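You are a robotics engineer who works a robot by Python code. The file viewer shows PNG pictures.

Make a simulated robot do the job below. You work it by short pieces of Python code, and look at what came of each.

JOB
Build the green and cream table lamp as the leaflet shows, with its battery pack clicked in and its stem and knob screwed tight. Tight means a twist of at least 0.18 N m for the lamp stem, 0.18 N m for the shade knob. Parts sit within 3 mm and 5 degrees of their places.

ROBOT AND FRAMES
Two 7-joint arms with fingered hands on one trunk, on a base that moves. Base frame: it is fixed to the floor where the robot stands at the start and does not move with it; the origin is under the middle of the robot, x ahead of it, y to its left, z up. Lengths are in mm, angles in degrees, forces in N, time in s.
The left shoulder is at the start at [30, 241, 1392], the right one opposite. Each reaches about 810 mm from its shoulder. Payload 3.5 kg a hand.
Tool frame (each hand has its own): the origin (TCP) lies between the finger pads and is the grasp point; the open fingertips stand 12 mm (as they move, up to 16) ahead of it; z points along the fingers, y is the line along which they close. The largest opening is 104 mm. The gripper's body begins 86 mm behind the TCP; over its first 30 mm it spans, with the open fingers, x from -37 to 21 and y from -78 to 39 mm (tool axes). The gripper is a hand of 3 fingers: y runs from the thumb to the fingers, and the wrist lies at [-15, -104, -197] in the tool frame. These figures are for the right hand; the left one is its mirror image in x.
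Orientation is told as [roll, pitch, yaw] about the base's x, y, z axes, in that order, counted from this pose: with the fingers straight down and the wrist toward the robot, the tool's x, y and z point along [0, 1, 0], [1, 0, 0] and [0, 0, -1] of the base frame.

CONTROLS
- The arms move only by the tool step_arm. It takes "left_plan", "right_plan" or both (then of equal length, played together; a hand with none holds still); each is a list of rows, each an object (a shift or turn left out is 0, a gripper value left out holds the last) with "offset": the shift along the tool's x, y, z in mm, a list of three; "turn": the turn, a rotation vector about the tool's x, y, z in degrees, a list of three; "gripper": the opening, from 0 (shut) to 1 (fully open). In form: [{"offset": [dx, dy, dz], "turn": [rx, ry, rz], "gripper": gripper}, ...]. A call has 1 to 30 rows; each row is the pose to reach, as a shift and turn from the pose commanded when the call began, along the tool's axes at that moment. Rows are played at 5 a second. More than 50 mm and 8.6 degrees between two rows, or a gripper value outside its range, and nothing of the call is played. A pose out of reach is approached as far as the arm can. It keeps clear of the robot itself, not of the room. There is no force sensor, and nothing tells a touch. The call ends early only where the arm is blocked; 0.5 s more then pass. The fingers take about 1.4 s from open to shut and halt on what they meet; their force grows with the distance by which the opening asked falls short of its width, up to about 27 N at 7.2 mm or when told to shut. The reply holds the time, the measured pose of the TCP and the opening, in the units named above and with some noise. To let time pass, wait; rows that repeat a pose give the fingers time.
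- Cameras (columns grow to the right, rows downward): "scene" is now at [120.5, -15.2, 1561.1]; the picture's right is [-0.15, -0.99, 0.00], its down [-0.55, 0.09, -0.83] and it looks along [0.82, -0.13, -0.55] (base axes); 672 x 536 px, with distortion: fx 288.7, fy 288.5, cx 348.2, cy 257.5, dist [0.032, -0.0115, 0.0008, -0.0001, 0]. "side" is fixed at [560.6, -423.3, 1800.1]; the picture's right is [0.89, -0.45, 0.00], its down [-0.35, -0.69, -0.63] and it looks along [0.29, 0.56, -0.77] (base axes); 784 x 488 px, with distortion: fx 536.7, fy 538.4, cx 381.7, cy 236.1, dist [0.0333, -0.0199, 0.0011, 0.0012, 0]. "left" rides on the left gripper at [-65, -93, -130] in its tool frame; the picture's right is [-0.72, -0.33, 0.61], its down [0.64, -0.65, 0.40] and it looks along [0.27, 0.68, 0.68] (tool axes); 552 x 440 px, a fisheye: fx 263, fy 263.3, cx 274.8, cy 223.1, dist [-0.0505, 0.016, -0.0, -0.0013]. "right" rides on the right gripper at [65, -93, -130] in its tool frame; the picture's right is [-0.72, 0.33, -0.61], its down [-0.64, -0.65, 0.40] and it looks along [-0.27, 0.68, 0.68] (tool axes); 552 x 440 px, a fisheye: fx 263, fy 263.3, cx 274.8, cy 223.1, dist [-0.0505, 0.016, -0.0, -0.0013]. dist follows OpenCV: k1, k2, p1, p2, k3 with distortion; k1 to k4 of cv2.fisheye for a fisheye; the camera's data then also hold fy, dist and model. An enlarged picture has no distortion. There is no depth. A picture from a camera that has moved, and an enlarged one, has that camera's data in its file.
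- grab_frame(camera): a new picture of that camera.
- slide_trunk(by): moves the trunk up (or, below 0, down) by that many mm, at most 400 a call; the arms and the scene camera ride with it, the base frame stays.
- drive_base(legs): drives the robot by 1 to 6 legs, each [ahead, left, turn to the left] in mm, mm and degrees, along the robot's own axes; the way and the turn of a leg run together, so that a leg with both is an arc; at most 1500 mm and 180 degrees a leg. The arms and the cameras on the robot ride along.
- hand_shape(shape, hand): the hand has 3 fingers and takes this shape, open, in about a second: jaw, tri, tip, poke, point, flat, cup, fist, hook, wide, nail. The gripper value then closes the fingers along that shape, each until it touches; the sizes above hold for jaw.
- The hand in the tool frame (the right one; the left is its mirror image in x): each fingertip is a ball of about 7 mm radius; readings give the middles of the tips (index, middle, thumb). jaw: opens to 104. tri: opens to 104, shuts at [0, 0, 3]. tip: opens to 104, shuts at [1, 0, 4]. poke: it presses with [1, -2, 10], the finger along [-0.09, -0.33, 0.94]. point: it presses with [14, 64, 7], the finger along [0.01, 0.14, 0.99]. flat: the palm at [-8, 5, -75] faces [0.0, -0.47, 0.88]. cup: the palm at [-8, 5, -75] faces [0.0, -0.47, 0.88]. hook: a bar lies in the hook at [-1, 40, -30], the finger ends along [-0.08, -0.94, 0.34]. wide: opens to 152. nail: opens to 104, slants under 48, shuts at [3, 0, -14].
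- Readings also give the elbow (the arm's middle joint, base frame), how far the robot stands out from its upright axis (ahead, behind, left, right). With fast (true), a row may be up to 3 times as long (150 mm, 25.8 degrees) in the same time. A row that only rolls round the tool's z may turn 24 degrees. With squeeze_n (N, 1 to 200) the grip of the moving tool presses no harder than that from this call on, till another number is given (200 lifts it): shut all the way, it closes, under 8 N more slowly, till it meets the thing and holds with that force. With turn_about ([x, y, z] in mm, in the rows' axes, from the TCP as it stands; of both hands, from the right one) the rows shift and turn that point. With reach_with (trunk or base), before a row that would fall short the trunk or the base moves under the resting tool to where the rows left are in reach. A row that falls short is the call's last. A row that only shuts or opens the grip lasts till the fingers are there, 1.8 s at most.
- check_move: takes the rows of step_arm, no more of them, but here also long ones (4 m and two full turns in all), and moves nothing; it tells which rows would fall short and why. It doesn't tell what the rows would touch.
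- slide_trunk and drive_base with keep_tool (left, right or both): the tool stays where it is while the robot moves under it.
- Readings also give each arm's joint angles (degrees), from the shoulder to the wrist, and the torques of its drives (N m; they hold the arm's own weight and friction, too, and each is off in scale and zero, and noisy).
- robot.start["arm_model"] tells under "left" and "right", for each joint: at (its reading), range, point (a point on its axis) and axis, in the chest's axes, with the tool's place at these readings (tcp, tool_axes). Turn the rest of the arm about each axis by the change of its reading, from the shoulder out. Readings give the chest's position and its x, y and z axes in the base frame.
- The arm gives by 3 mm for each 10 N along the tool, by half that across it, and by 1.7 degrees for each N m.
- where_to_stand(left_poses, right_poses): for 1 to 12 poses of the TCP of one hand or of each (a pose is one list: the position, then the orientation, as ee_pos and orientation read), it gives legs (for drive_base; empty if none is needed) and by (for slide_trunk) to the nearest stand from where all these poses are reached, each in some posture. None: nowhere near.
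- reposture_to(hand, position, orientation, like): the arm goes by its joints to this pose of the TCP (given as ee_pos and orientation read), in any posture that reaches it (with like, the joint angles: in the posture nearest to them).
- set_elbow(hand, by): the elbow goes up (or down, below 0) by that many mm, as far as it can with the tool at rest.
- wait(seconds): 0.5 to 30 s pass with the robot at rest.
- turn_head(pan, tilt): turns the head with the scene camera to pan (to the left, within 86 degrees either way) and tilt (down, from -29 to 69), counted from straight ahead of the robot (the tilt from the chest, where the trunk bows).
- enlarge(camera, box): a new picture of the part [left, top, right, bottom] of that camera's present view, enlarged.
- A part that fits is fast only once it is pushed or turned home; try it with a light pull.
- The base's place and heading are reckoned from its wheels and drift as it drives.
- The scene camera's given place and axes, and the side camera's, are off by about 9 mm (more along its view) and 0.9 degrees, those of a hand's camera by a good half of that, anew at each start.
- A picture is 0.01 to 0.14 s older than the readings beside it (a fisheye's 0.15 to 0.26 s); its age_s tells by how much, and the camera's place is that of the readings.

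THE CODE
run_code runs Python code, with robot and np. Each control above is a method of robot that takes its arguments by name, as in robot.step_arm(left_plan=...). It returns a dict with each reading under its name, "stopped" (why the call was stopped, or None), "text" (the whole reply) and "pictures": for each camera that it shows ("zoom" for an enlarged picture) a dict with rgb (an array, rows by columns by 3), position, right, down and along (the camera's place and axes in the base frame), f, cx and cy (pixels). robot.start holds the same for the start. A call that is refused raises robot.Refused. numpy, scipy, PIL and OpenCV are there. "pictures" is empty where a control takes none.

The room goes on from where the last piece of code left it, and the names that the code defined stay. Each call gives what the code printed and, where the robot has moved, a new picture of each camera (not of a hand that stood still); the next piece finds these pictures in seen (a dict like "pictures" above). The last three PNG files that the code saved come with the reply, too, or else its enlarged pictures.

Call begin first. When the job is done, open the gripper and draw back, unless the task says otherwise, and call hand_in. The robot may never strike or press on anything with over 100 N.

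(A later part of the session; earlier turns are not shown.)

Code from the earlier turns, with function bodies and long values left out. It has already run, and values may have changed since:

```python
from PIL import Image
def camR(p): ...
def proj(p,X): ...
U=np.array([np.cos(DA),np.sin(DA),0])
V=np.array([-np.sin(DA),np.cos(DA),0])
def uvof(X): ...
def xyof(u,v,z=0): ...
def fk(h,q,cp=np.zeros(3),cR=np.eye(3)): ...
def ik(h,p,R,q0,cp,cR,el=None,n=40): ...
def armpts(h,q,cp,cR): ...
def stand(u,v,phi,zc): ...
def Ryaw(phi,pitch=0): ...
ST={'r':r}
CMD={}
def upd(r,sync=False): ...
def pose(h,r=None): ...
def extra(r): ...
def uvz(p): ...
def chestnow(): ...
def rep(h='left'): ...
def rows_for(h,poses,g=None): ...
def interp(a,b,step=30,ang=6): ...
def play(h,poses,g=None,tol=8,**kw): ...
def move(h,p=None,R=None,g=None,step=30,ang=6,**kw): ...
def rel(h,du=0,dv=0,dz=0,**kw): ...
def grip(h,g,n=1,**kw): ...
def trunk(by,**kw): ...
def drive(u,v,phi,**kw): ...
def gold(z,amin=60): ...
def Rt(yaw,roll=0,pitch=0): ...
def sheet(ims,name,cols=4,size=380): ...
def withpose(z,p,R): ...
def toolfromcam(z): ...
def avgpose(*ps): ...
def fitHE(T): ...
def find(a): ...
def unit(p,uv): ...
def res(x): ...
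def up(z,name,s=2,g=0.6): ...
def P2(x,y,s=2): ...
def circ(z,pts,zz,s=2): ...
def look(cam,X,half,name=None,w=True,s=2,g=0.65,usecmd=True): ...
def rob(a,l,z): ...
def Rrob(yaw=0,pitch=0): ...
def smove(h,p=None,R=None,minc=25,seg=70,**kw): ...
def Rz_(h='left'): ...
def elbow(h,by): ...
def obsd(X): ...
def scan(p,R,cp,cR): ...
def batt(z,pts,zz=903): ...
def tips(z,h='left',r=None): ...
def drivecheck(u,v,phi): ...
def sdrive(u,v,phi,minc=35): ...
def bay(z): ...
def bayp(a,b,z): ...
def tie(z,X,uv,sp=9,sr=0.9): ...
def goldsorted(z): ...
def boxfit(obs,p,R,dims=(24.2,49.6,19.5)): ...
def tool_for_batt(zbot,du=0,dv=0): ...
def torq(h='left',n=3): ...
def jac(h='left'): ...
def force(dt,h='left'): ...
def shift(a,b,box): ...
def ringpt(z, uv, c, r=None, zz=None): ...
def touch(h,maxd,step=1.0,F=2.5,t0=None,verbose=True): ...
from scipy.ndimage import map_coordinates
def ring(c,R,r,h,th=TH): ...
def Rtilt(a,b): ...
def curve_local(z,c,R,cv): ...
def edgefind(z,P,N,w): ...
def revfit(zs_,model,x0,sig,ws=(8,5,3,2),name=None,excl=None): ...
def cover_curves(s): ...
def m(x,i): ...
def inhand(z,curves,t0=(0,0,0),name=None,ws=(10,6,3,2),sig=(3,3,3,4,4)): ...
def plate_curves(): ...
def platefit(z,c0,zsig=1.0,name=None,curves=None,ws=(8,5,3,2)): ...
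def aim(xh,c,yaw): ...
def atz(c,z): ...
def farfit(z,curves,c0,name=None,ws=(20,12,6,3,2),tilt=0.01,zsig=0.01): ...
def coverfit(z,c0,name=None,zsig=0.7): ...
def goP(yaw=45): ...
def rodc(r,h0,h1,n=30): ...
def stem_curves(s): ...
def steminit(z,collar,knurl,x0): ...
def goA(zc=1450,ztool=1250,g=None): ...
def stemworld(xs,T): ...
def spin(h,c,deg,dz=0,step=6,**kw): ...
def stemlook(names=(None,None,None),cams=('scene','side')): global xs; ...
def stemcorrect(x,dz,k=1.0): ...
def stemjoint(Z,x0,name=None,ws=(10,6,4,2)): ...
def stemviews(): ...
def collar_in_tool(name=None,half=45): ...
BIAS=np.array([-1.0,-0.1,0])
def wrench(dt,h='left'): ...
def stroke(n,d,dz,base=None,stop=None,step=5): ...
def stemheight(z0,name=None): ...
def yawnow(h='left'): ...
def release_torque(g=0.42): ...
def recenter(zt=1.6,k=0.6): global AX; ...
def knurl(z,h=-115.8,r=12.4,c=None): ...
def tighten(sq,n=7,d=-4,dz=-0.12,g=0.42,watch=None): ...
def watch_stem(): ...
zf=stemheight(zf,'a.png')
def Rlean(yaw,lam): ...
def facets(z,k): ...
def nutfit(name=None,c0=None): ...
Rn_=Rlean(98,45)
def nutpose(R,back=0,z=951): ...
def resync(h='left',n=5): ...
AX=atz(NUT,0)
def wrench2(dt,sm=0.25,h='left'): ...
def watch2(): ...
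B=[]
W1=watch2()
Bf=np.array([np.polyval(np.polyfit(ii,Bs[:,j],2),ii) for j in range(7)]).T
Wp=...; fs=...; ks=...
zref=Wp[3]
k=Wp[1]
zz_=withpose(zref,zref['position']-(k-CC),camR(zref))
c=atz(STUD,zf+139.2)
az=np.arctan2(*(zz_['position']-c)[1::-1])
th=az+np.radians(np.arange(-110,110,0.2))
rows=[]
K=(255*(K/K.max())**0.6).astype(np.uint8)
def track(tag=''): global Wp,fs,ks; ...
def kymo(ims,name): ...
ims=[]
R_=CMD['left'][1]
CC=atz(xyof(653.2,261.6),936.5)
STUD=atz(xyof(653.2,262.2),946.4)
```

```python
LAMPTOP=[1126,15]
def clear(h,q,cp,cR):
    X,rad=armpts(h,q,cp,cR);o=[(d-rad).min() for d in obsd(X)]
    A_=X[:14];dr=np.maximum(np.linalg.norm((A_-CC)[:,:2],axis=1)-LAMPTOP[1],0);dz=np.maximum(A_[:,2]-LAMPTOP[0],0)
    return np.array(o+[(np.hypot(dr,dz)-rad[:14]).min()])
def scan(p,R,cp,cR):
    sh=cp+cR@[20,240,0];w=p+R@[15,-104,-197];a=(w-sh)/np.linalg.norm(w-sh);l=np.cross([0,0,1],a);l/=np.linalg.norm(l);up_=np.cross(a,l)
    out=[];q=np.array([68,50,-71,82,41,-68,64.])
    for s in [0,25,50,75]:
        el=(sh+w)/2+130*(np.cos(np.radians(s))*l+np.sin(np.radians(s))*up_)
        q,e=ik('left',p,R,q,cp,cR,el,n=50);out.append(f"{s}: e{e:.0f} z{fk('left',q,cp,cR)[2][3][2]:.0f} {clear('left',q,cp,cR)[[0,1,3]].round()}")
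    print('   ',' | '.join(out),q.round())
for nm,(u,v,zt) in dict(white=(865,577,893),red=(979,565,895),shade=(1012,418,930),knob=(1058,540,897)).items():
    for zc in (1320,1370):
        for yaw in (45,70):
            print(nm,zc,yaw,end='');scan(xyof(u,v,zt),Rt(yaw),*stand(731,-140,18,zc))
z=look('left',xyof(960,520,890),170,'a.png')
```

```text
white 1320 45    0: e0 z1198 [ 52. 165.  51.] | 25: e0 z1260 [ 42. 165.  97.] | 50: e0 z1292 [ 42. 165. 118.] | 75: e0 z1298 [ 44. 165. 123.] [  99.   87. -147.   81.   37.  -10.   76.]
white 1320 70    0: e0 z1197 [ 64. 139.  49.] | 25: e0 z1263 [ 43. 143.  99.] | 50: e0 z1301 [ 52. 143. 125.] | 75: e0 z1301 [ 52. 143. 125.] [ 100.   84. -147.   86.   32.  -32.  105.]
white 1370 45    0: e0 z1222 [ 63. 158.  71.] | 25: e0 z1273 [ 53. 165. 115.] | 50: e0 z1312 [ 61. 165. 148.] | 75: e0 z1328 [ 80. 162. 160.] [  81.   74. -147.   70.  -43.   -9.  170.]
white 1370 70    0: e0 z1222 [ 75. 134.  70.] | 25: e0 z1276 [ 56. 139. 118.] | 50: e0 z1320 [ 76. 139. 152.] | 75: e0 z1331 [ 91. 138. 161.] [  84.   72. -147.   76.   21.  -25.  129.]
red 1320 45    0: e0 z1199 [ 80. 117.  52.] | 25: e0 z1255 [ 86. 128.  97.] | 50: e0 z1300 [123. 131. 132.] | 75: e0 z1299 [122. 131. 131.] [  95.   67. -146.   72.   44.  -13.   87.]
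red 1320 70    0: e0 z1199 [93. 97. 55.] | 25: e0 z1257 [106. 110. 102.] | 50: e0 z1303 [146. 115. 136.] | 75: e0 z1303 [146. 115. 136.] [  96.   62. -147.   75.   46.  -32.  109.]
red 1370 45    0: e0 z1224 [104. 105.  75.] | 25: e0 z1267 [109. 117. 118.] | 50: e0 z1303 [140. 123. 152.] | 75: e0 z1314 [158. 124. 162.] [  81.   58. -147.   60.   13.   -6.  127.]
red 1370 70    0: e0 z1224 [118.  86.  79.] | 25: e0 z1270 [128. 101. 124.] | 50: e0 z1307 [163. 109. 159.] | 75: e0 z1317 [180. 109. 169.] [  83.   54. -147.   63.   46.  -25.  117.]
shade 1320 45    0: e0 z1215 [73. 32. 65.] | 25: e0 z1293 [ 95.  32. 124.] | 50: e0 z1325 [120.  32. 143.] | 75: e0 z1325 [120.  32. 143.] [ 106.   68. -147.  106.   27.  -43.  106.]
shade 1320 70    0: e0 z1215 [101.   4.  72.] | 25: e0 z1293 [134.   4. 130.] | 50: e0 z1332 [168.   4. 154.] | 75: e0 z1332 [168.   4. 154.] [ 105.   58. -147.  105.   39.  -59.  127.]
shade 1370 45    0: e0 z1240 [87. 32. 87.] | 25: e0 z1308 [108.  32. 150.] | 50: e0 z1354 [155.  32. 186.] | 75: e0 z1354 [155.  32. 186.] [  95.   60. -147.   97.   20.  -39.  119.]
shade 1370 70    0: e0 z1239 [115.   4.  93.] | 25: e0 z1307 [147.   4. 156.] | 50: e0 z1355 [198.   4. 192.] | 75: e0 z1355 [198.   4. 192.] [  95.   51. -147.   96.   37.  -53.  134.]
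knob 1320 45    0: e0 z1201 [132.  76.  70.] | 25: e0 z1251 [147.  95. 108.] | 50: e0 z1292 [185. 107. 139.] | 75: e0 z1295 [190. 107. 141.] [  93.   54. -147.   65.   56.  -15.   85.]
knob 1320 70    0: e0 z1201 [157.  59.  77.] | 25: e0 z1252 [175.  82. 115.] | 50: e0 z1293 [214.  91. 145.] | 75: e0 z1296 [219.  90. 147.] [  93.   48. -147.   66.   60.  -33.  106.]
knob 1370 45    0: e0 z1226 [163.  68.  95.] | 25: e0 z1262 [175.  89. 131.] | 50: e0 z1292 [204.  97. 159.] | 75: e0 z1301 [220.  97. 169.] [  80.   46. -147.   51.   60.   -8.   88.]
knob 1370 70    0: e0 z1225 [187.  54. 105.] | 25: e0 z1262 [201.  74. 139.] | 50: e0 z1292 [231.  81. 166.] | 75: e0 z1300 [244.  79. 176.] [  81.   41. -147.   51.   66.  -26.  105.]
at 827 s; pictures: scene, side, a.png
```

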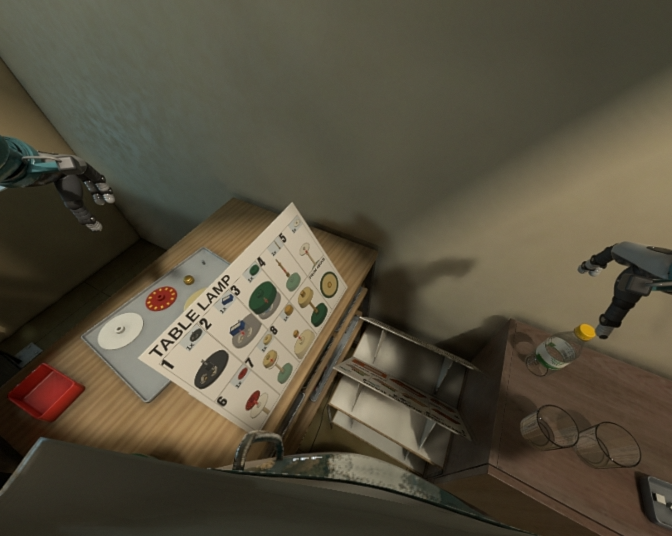

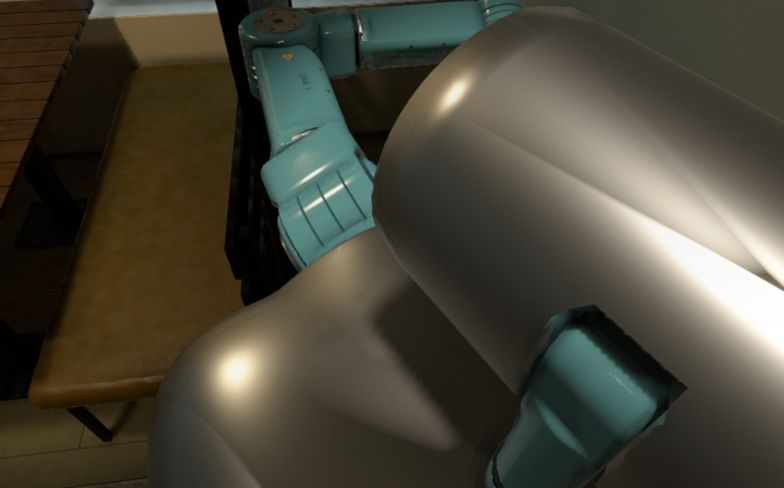

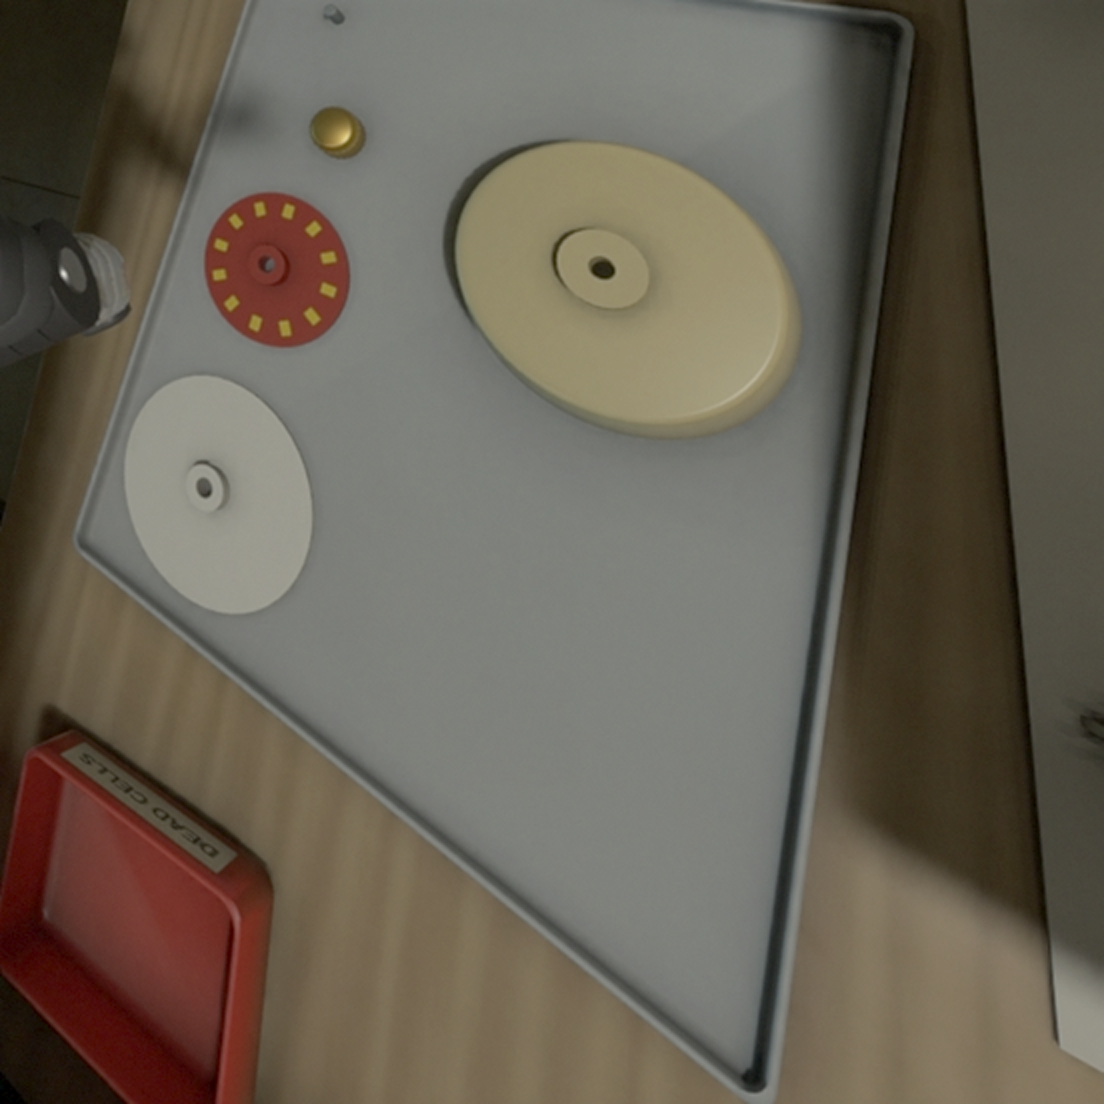

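```python
smove('left',xyof(1020,520,1200),Rt(65));rep()
trunk(-90);rep()
print('right',uvz(pose('right')[0]))
smove('left',xyof(960,570,1020),Rt(70));rep()
w0=look('left',xyof(865,577,888),75,'a.png')
smove('left',xyof(890,585,960),Rt(70),g=0.45);rep()
w1=look('left',xyof(865,577,888),70,'b.png')
```

```text
[828.9] left uvz [1020.   519.5 1199.6] ori [ 0.2  0.  65.1] open 63.4 d(cmd) [-0.  -0.5 -0.4] q [ 36  66 -28  93  39 -82  60] elb [ 691.  383. 1362.] clr [ 92. 197. 354. 198.] zc 1451.8  ["left joints allow a turn about the tool's z of: [110.0, -90.0]"]
trunk [646.3, -396.8, 1363.0] None []
[830.5] left uvz [1019.8  521.2 1109.8] ori [ 0.2 -0.1 65.1] open 63.4 d(cmd) [0. 0. 0.] q [ 28  59 -11  95  32 -87  53] elb [ 699.  370. 1234.] clr [109. 112. 266.  84.] zc 1363.0  
right [1216.52 -330.17 1117.1 ]
[832.3] left uvz [ 961.9  569.5 1019.9] ori [-0.5  0.2 70. ] open 63.4 d(cmd) [ 1.9 -0.5 -0.1] q [ 10  61  -4  87  32 -70  56] elb [ 654.  364. 1219.] clr [ 86. 115. 176.  66.] zc 1362.9  ["left joints allow a turn about the tool's z of: [90.0, -90.0]"]
[834.5] left uvz [892.5 584.7 958.7] ori [-0.4  0.1 69.9] open 46.6 d(cmd) [ 2.5 -0.3 -1.3] q [-10  61   5  84  33 -56  56] elb [ 608.  353. 1218.] clr [ 77. 132. 115.  64.] zc 1362.9  ["left joints allow a turn about the tool's z of: [30.0, -100.0]"]
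at 835 s; pictures: scene, right, left, side, a.png, b.png
```

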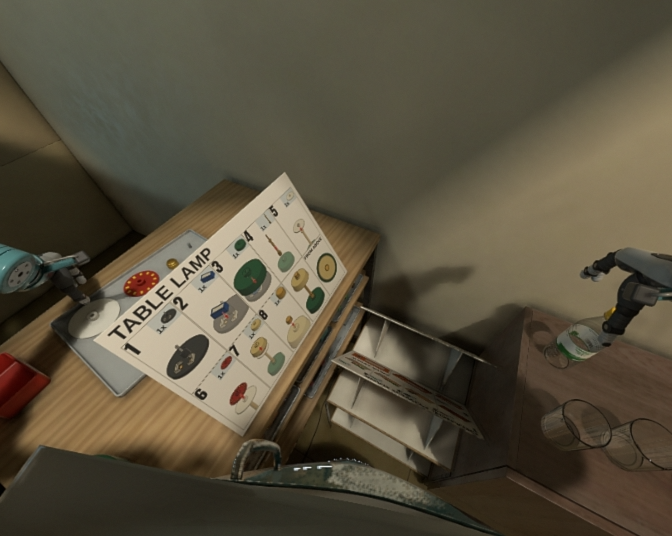

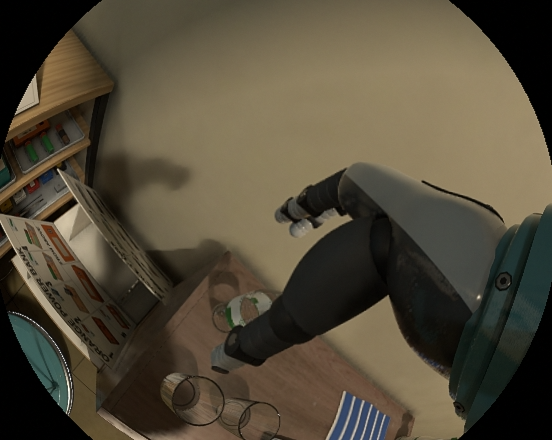

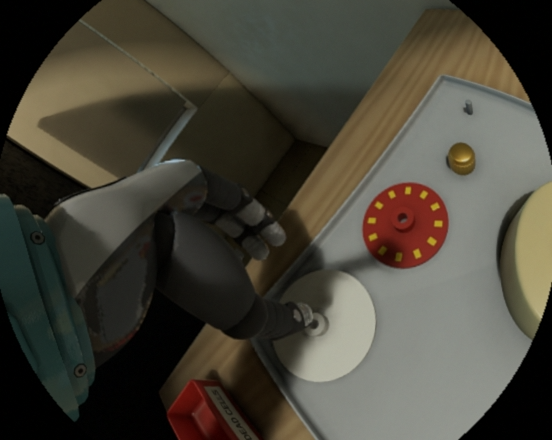

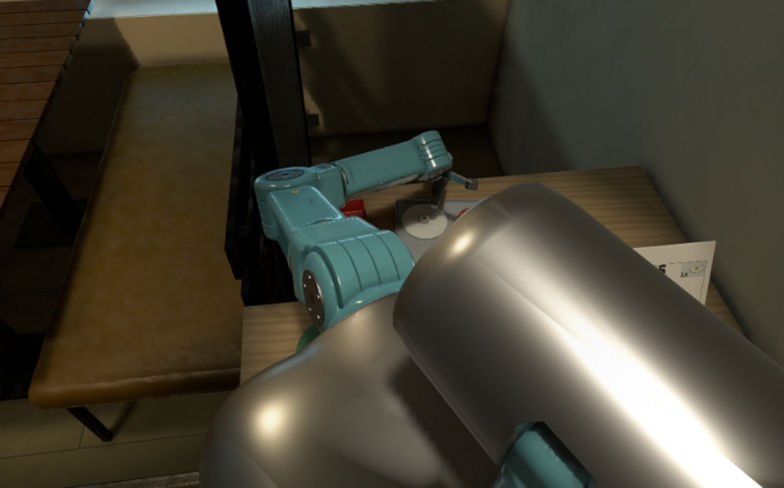

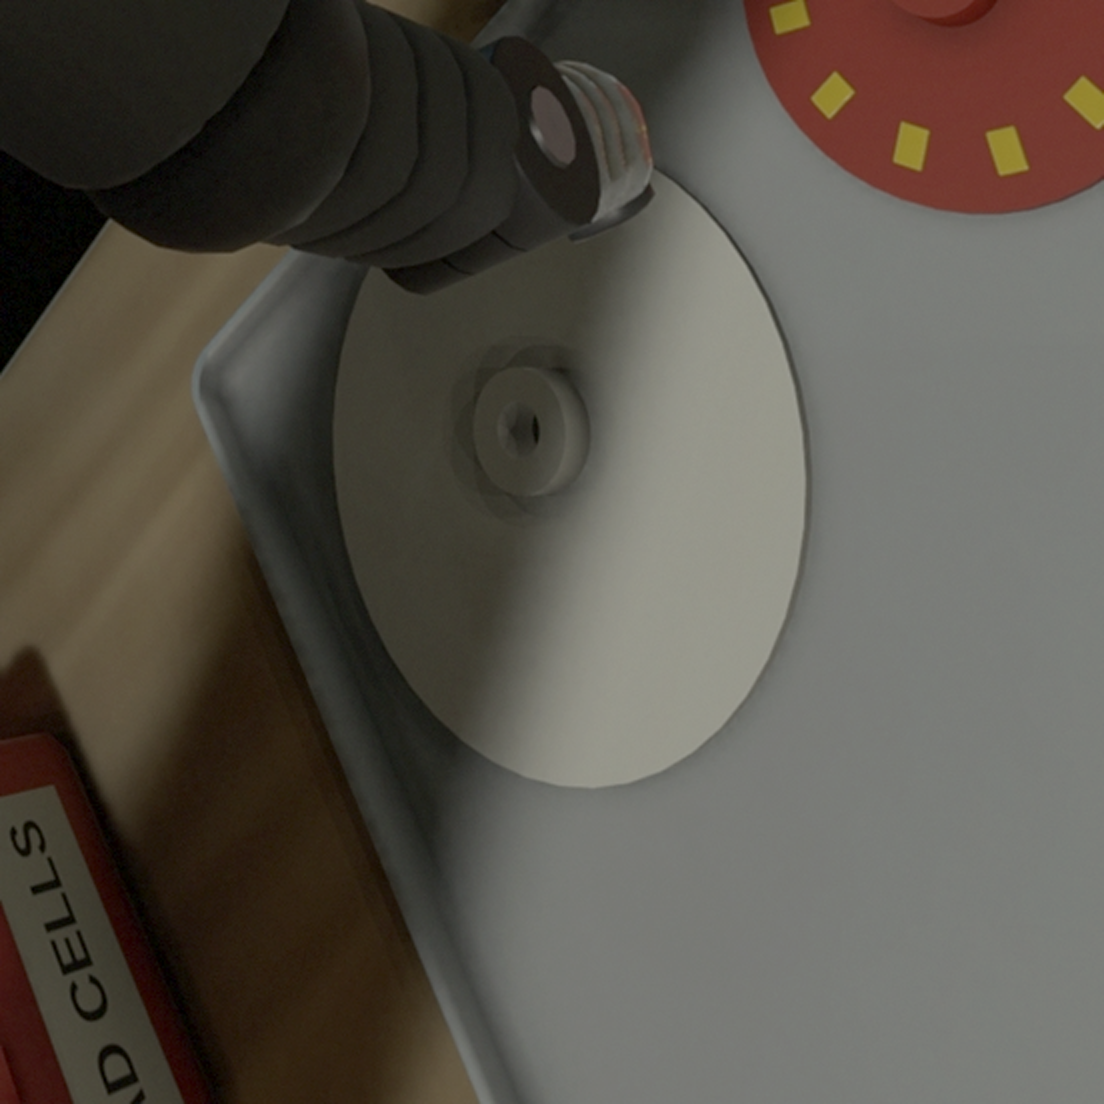

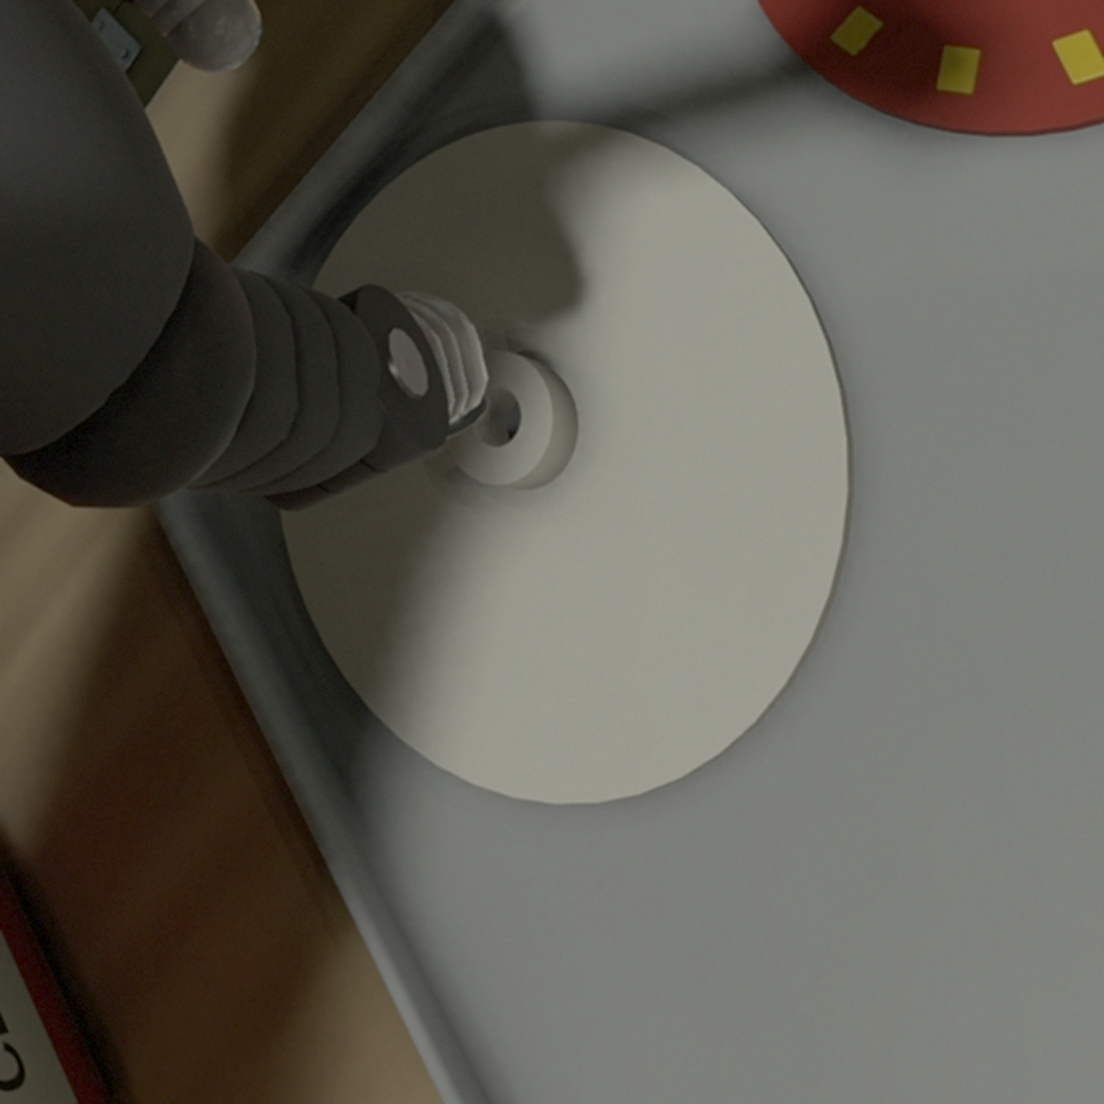

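```python
elbow('left',35)
smove('left',xyof(850,575,950),Rt(70),g=0.6);rep()
w2=look('left',xyof(865,577,888),68)
def disc_curves(s):
    R_,th_,rh,hh=s
    return [[(R_,-hh)],[(rh,0)],[(4.5,0)],[(rh,0),(rh,-hh)]]
print(circ(w1,[(560,122),(700,175),(820,330),(847,480),(780,690),(570,803),(380,720),(290,550),(350,220)],885))
print(circ(w0,[(720,230),(803,480),(740,695),(590,787),(420,690),(335,450),(355,290)],885))
a=circ(w1,[(560,122),(700,175),(820,330),(847,480),(780,690),(570,803),(380,720),(290,550),(350,220)],885)
x,sd=revfit([w0,w1,w2],lambda x,i:(x[:3]+(x[6+2*i]*U+x[7+2*i]*V),np.eye(3),disc_curves([x[3],2,x[4],x[5]])),list(xyof(*a[0],893))+[a[1]/2,10,8]+[0]*6,[3,3,1.5,3,1,2]+[0.5]*6,(10,6,3,2),'a.png')
print(uvz(x[:3]),x[3:],sd.round(2))
WC=x[:3].copy();WD=[x[3],2,x[4],x[5]]
```

```text
[835.7] left uvz [893.1 584.6 959.1] ori [-0.3  0.  69.9] open 46.6 d(cmd) [ 3.1 -0.4 -0.9] q [-10  69  -3  84  36 -51  64] elb [ 607.  365. 1250.] clr [ 60. 140. 115.  92.] zc 1362.1  
[836.6] left uvz [851.6 575.  951. ] ori [-0.5  0.2 70. ] open 60.6 d(cmd) [ 1.6 -0.   1. ] q [-30  72   9  89  35 -46  70] elb [ 579.  364. 1267.] clr [ 55. 149. 106. 113.] zc 1361.6  ["left joints allow a turn about the tool's z of: [30.0, -110.0]"]
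(array([868.63, 573.3 ]), np.float64(101.98), np.float64(0.37))
(array([867.43, 574.52]), np.float64(102.02), np.float64(0.48))
[868.24 572.84 895.64] [50.79  9.95  9.01 -0.31  0.44  0.94 -0.33 -0.64 -0.13] [0.29 0.35 0.36 0.09 0.02 0.04 0.3  0.29 0.29 0.29 0.3  0.29]
at 837 s; pictures: scene, left, side, a.png
```

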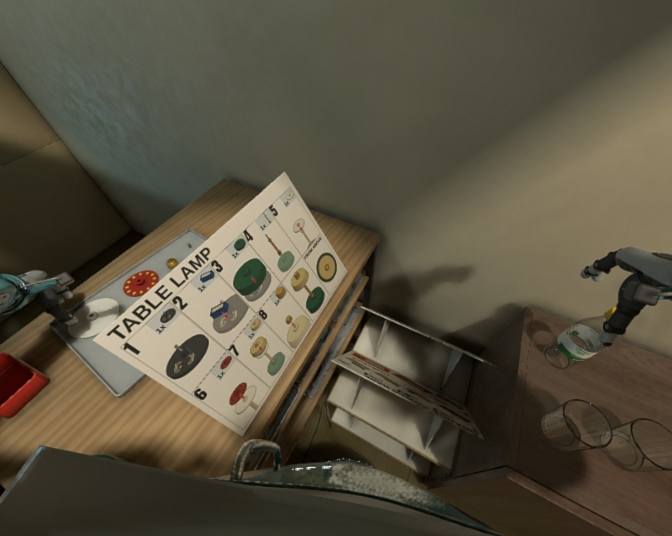

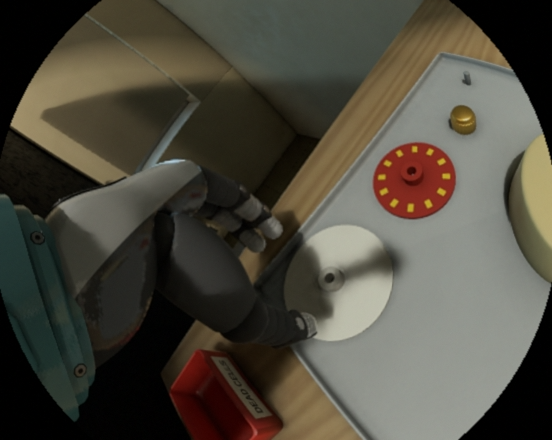

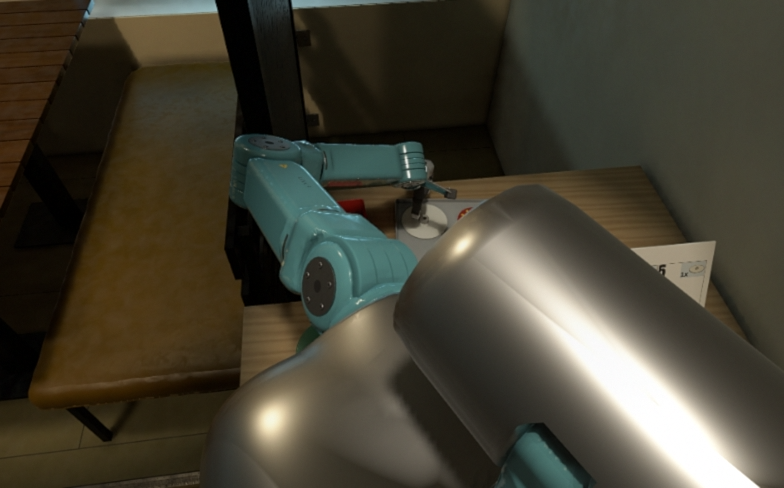

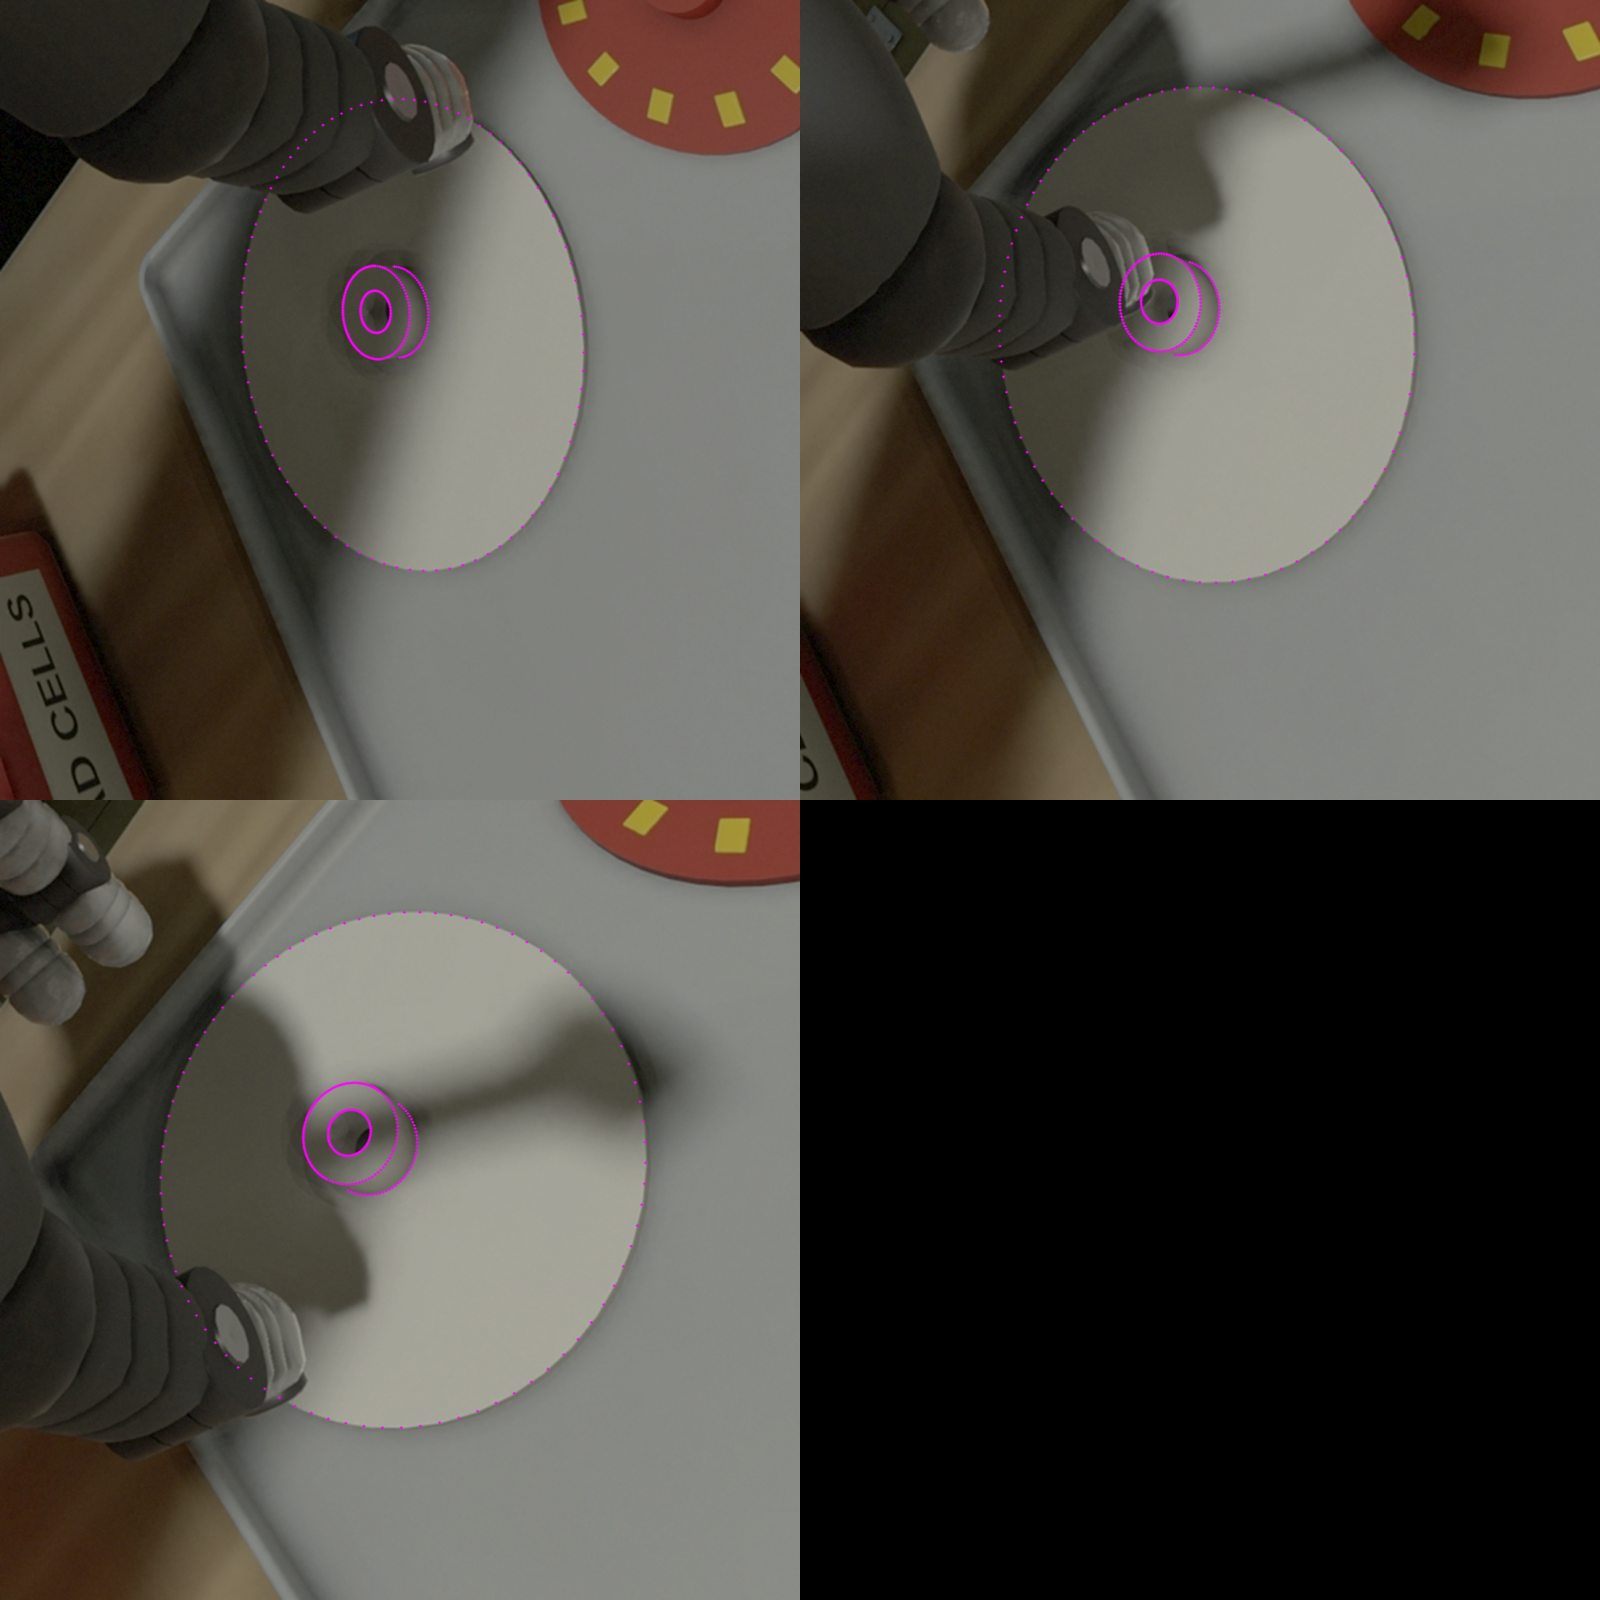

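```python
smove('left',atz(WC,920),Rt(70),g=0.4,step=15);resync(n=4)
move('left',atz(WC,906),Rt(70),step=8)
def partfit(curves,c0,half,name=None,zsig=1.0,tilt=0.01):
    z=look('left',np.array(c0)-[0,0,5],half)
    x,sd=revfit([z],lambda x,i:(x[:3],Rtilt(x[3],x[4]),curves),list(c0)+[0,0],[3,3,zsig,tilt,tilt],(10,6,3,2),name);p,R=z['tool']
    t=(x[:3]-p)@R;print('part',uvz(x[:3]).round(2),'tilt',x[3:].round(2),'in tool',t.round(2),'unbiased',(t-BIAS).round(2));return x[:3],t-BIAS
c,t=partfit(disc_curves(WD),WC,62,'a.png');rep()
```

```text
resync [ 0.94 -0.38 -1.6 ] [-0.26 -0.3   0.  ]
part [868.09 572.32 894.74] tilt [-0.  0.] in tool [ 0.61  0.16 11.65] unbiased [ 1.61  0.26 11.65]
[841.4] left uvz [867.8 571.6 907. ] ori [ 0.  -0.2 70. ] open 41.4 d(cmd) [-0.4 -1.3  1. ] q [-13  64  -5  82  29 -46  68] elb [ 600.  351. 1224.] clr [ 72. 131.  63.  72.] zc 1361.6
at 841 s; pictures: scene, left, side, a.png
```

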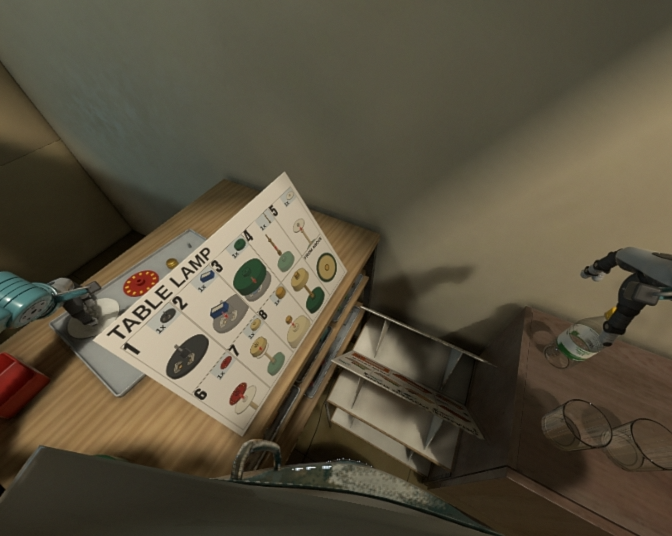

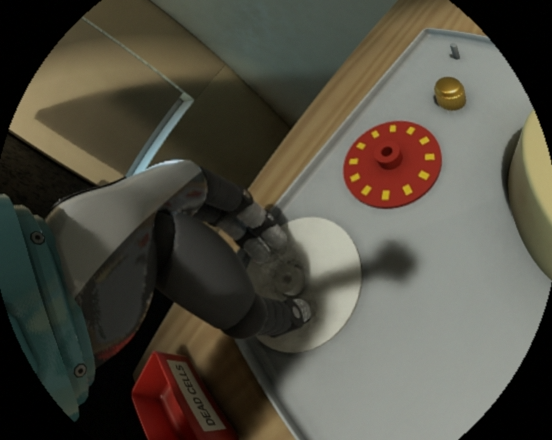

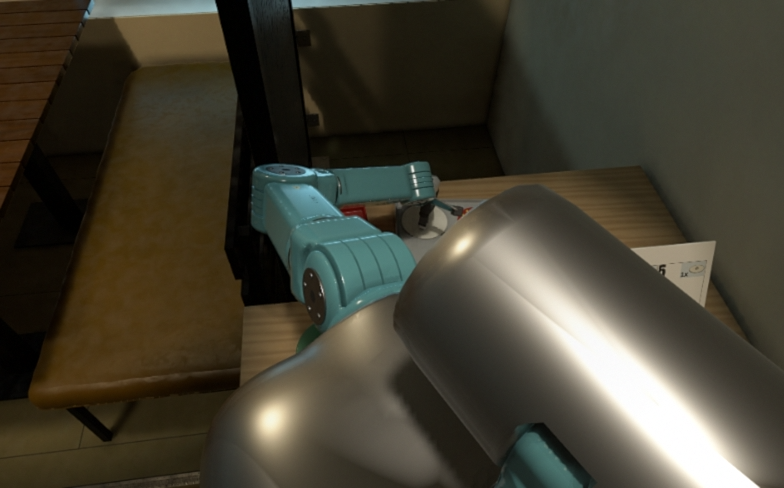

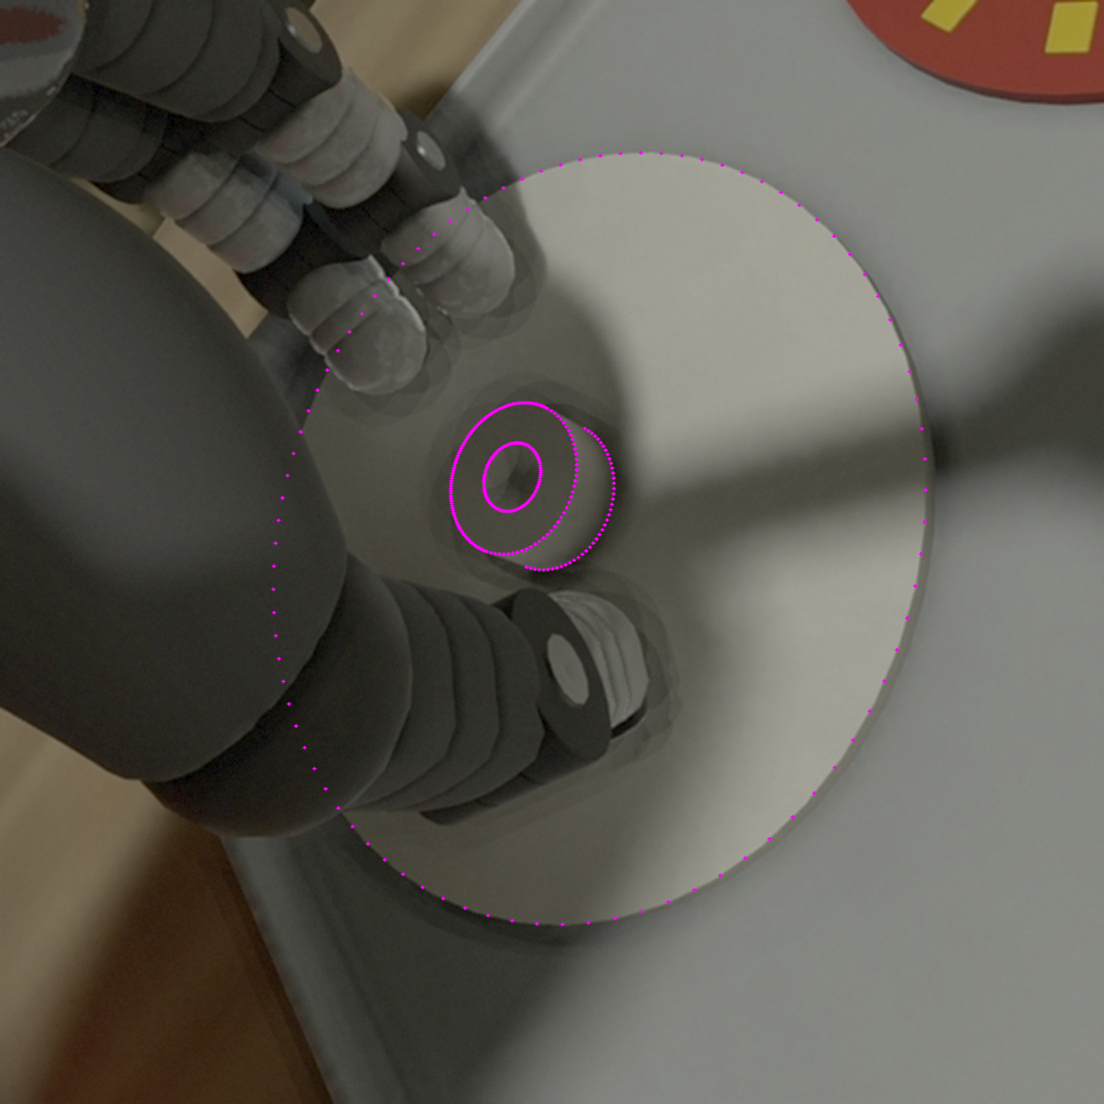

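```python
def toolshift(dx,dy,dz=0,**kw): return move('left',CMD['left'][0]+atz(CMD['left'][1]@[dx,dy,0],dz),**kw)
toolshift(1.3,-0.3,-4,g=0.32)
print(touch('left',9,step=0.8,F=1.8))
rel('left',dz=0.7)
c,t=partfit(disc_curves(WD),WC-[0,0,0.9],62)
grip('left',0.0,3,squeeze_n=7);upd(robot.wait(seconds=0.5));rep();print(ST['r']['left_fingertips'])
c,t=partfit(disc_curves(WD),c,62,'a.png',tilt=3)
move('left',CMD['left'][0]+[0,0,24],step=6)
z=look('left',CMD['left'][0]-[0,0,8],62);xh=inhand(z,disc_curves(WD),list(t+BIAS),'b.png');rep()
```

```text
901.2 [867.6 572.1 902.4] [-0.1  0.   0.2]
   900.4 [867.2 571.3 900.7] [ 0.1  0.4 -0.3]
   899.6 [867.1 571.3 900.6] [ 0.1  0.2 -0.4]
   898.8 [868.8 571.4 899.3] [0.1 0.  0. ]
   898.0 [866.5 571.6 898.3] [ 0.2  0.5 -0.1]
   897.2 [866.6 571.7 898.2] [-0.   0.6  1.7]
   896.4 [867.  572.1 898.3] [ 0.1 -0.2  4.8]
True
part [867.72 572.83 894.13] tilt [-0. -0.] in tool [-0.46 -0.21  3.83] unbiased [ 0.54 -0.11  3.83]
[851.7] left uvz [866.7 573.3 899. ] ori [ 0.3  0.1 69.9] open 12.0 d(cmd) [-0.2  0.3  1.9] q [-12  63  -6  80  29 -45  66] elb [ 606.  355. 1220.] clr [ 75. 131.  54.  66.] zc 1361.1  
[[-8.8, 17.1, 4.7], [9.5, 16.5, 4.1], [0.1, -10.7, 3.2]]
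part [867.75 573.32 893.05] tilt [-3.72 -7.61] in tool [-0.35 -0.12  5.25] unbiased [ 0.65 -0.02  5.25]
in hand [-0.35  1.52  8.24 -1.71 -6.57] [0.05 0.11 0.14 0.17 0.2 ]
[854.0] left uvz [867.6 572.  922.1] ori [ 0.2  0.1 70. ] open 12.7 d(cmd) [ 0.7 -1.   1. ] q [-16  68  -4  84  31 -46  69] elb [ 596.  360. 1243.] clr [ 65. 133.  77.  87.] zc 1361.8
at 854 s; pictures: scene, left, side, a.png, b.png
```

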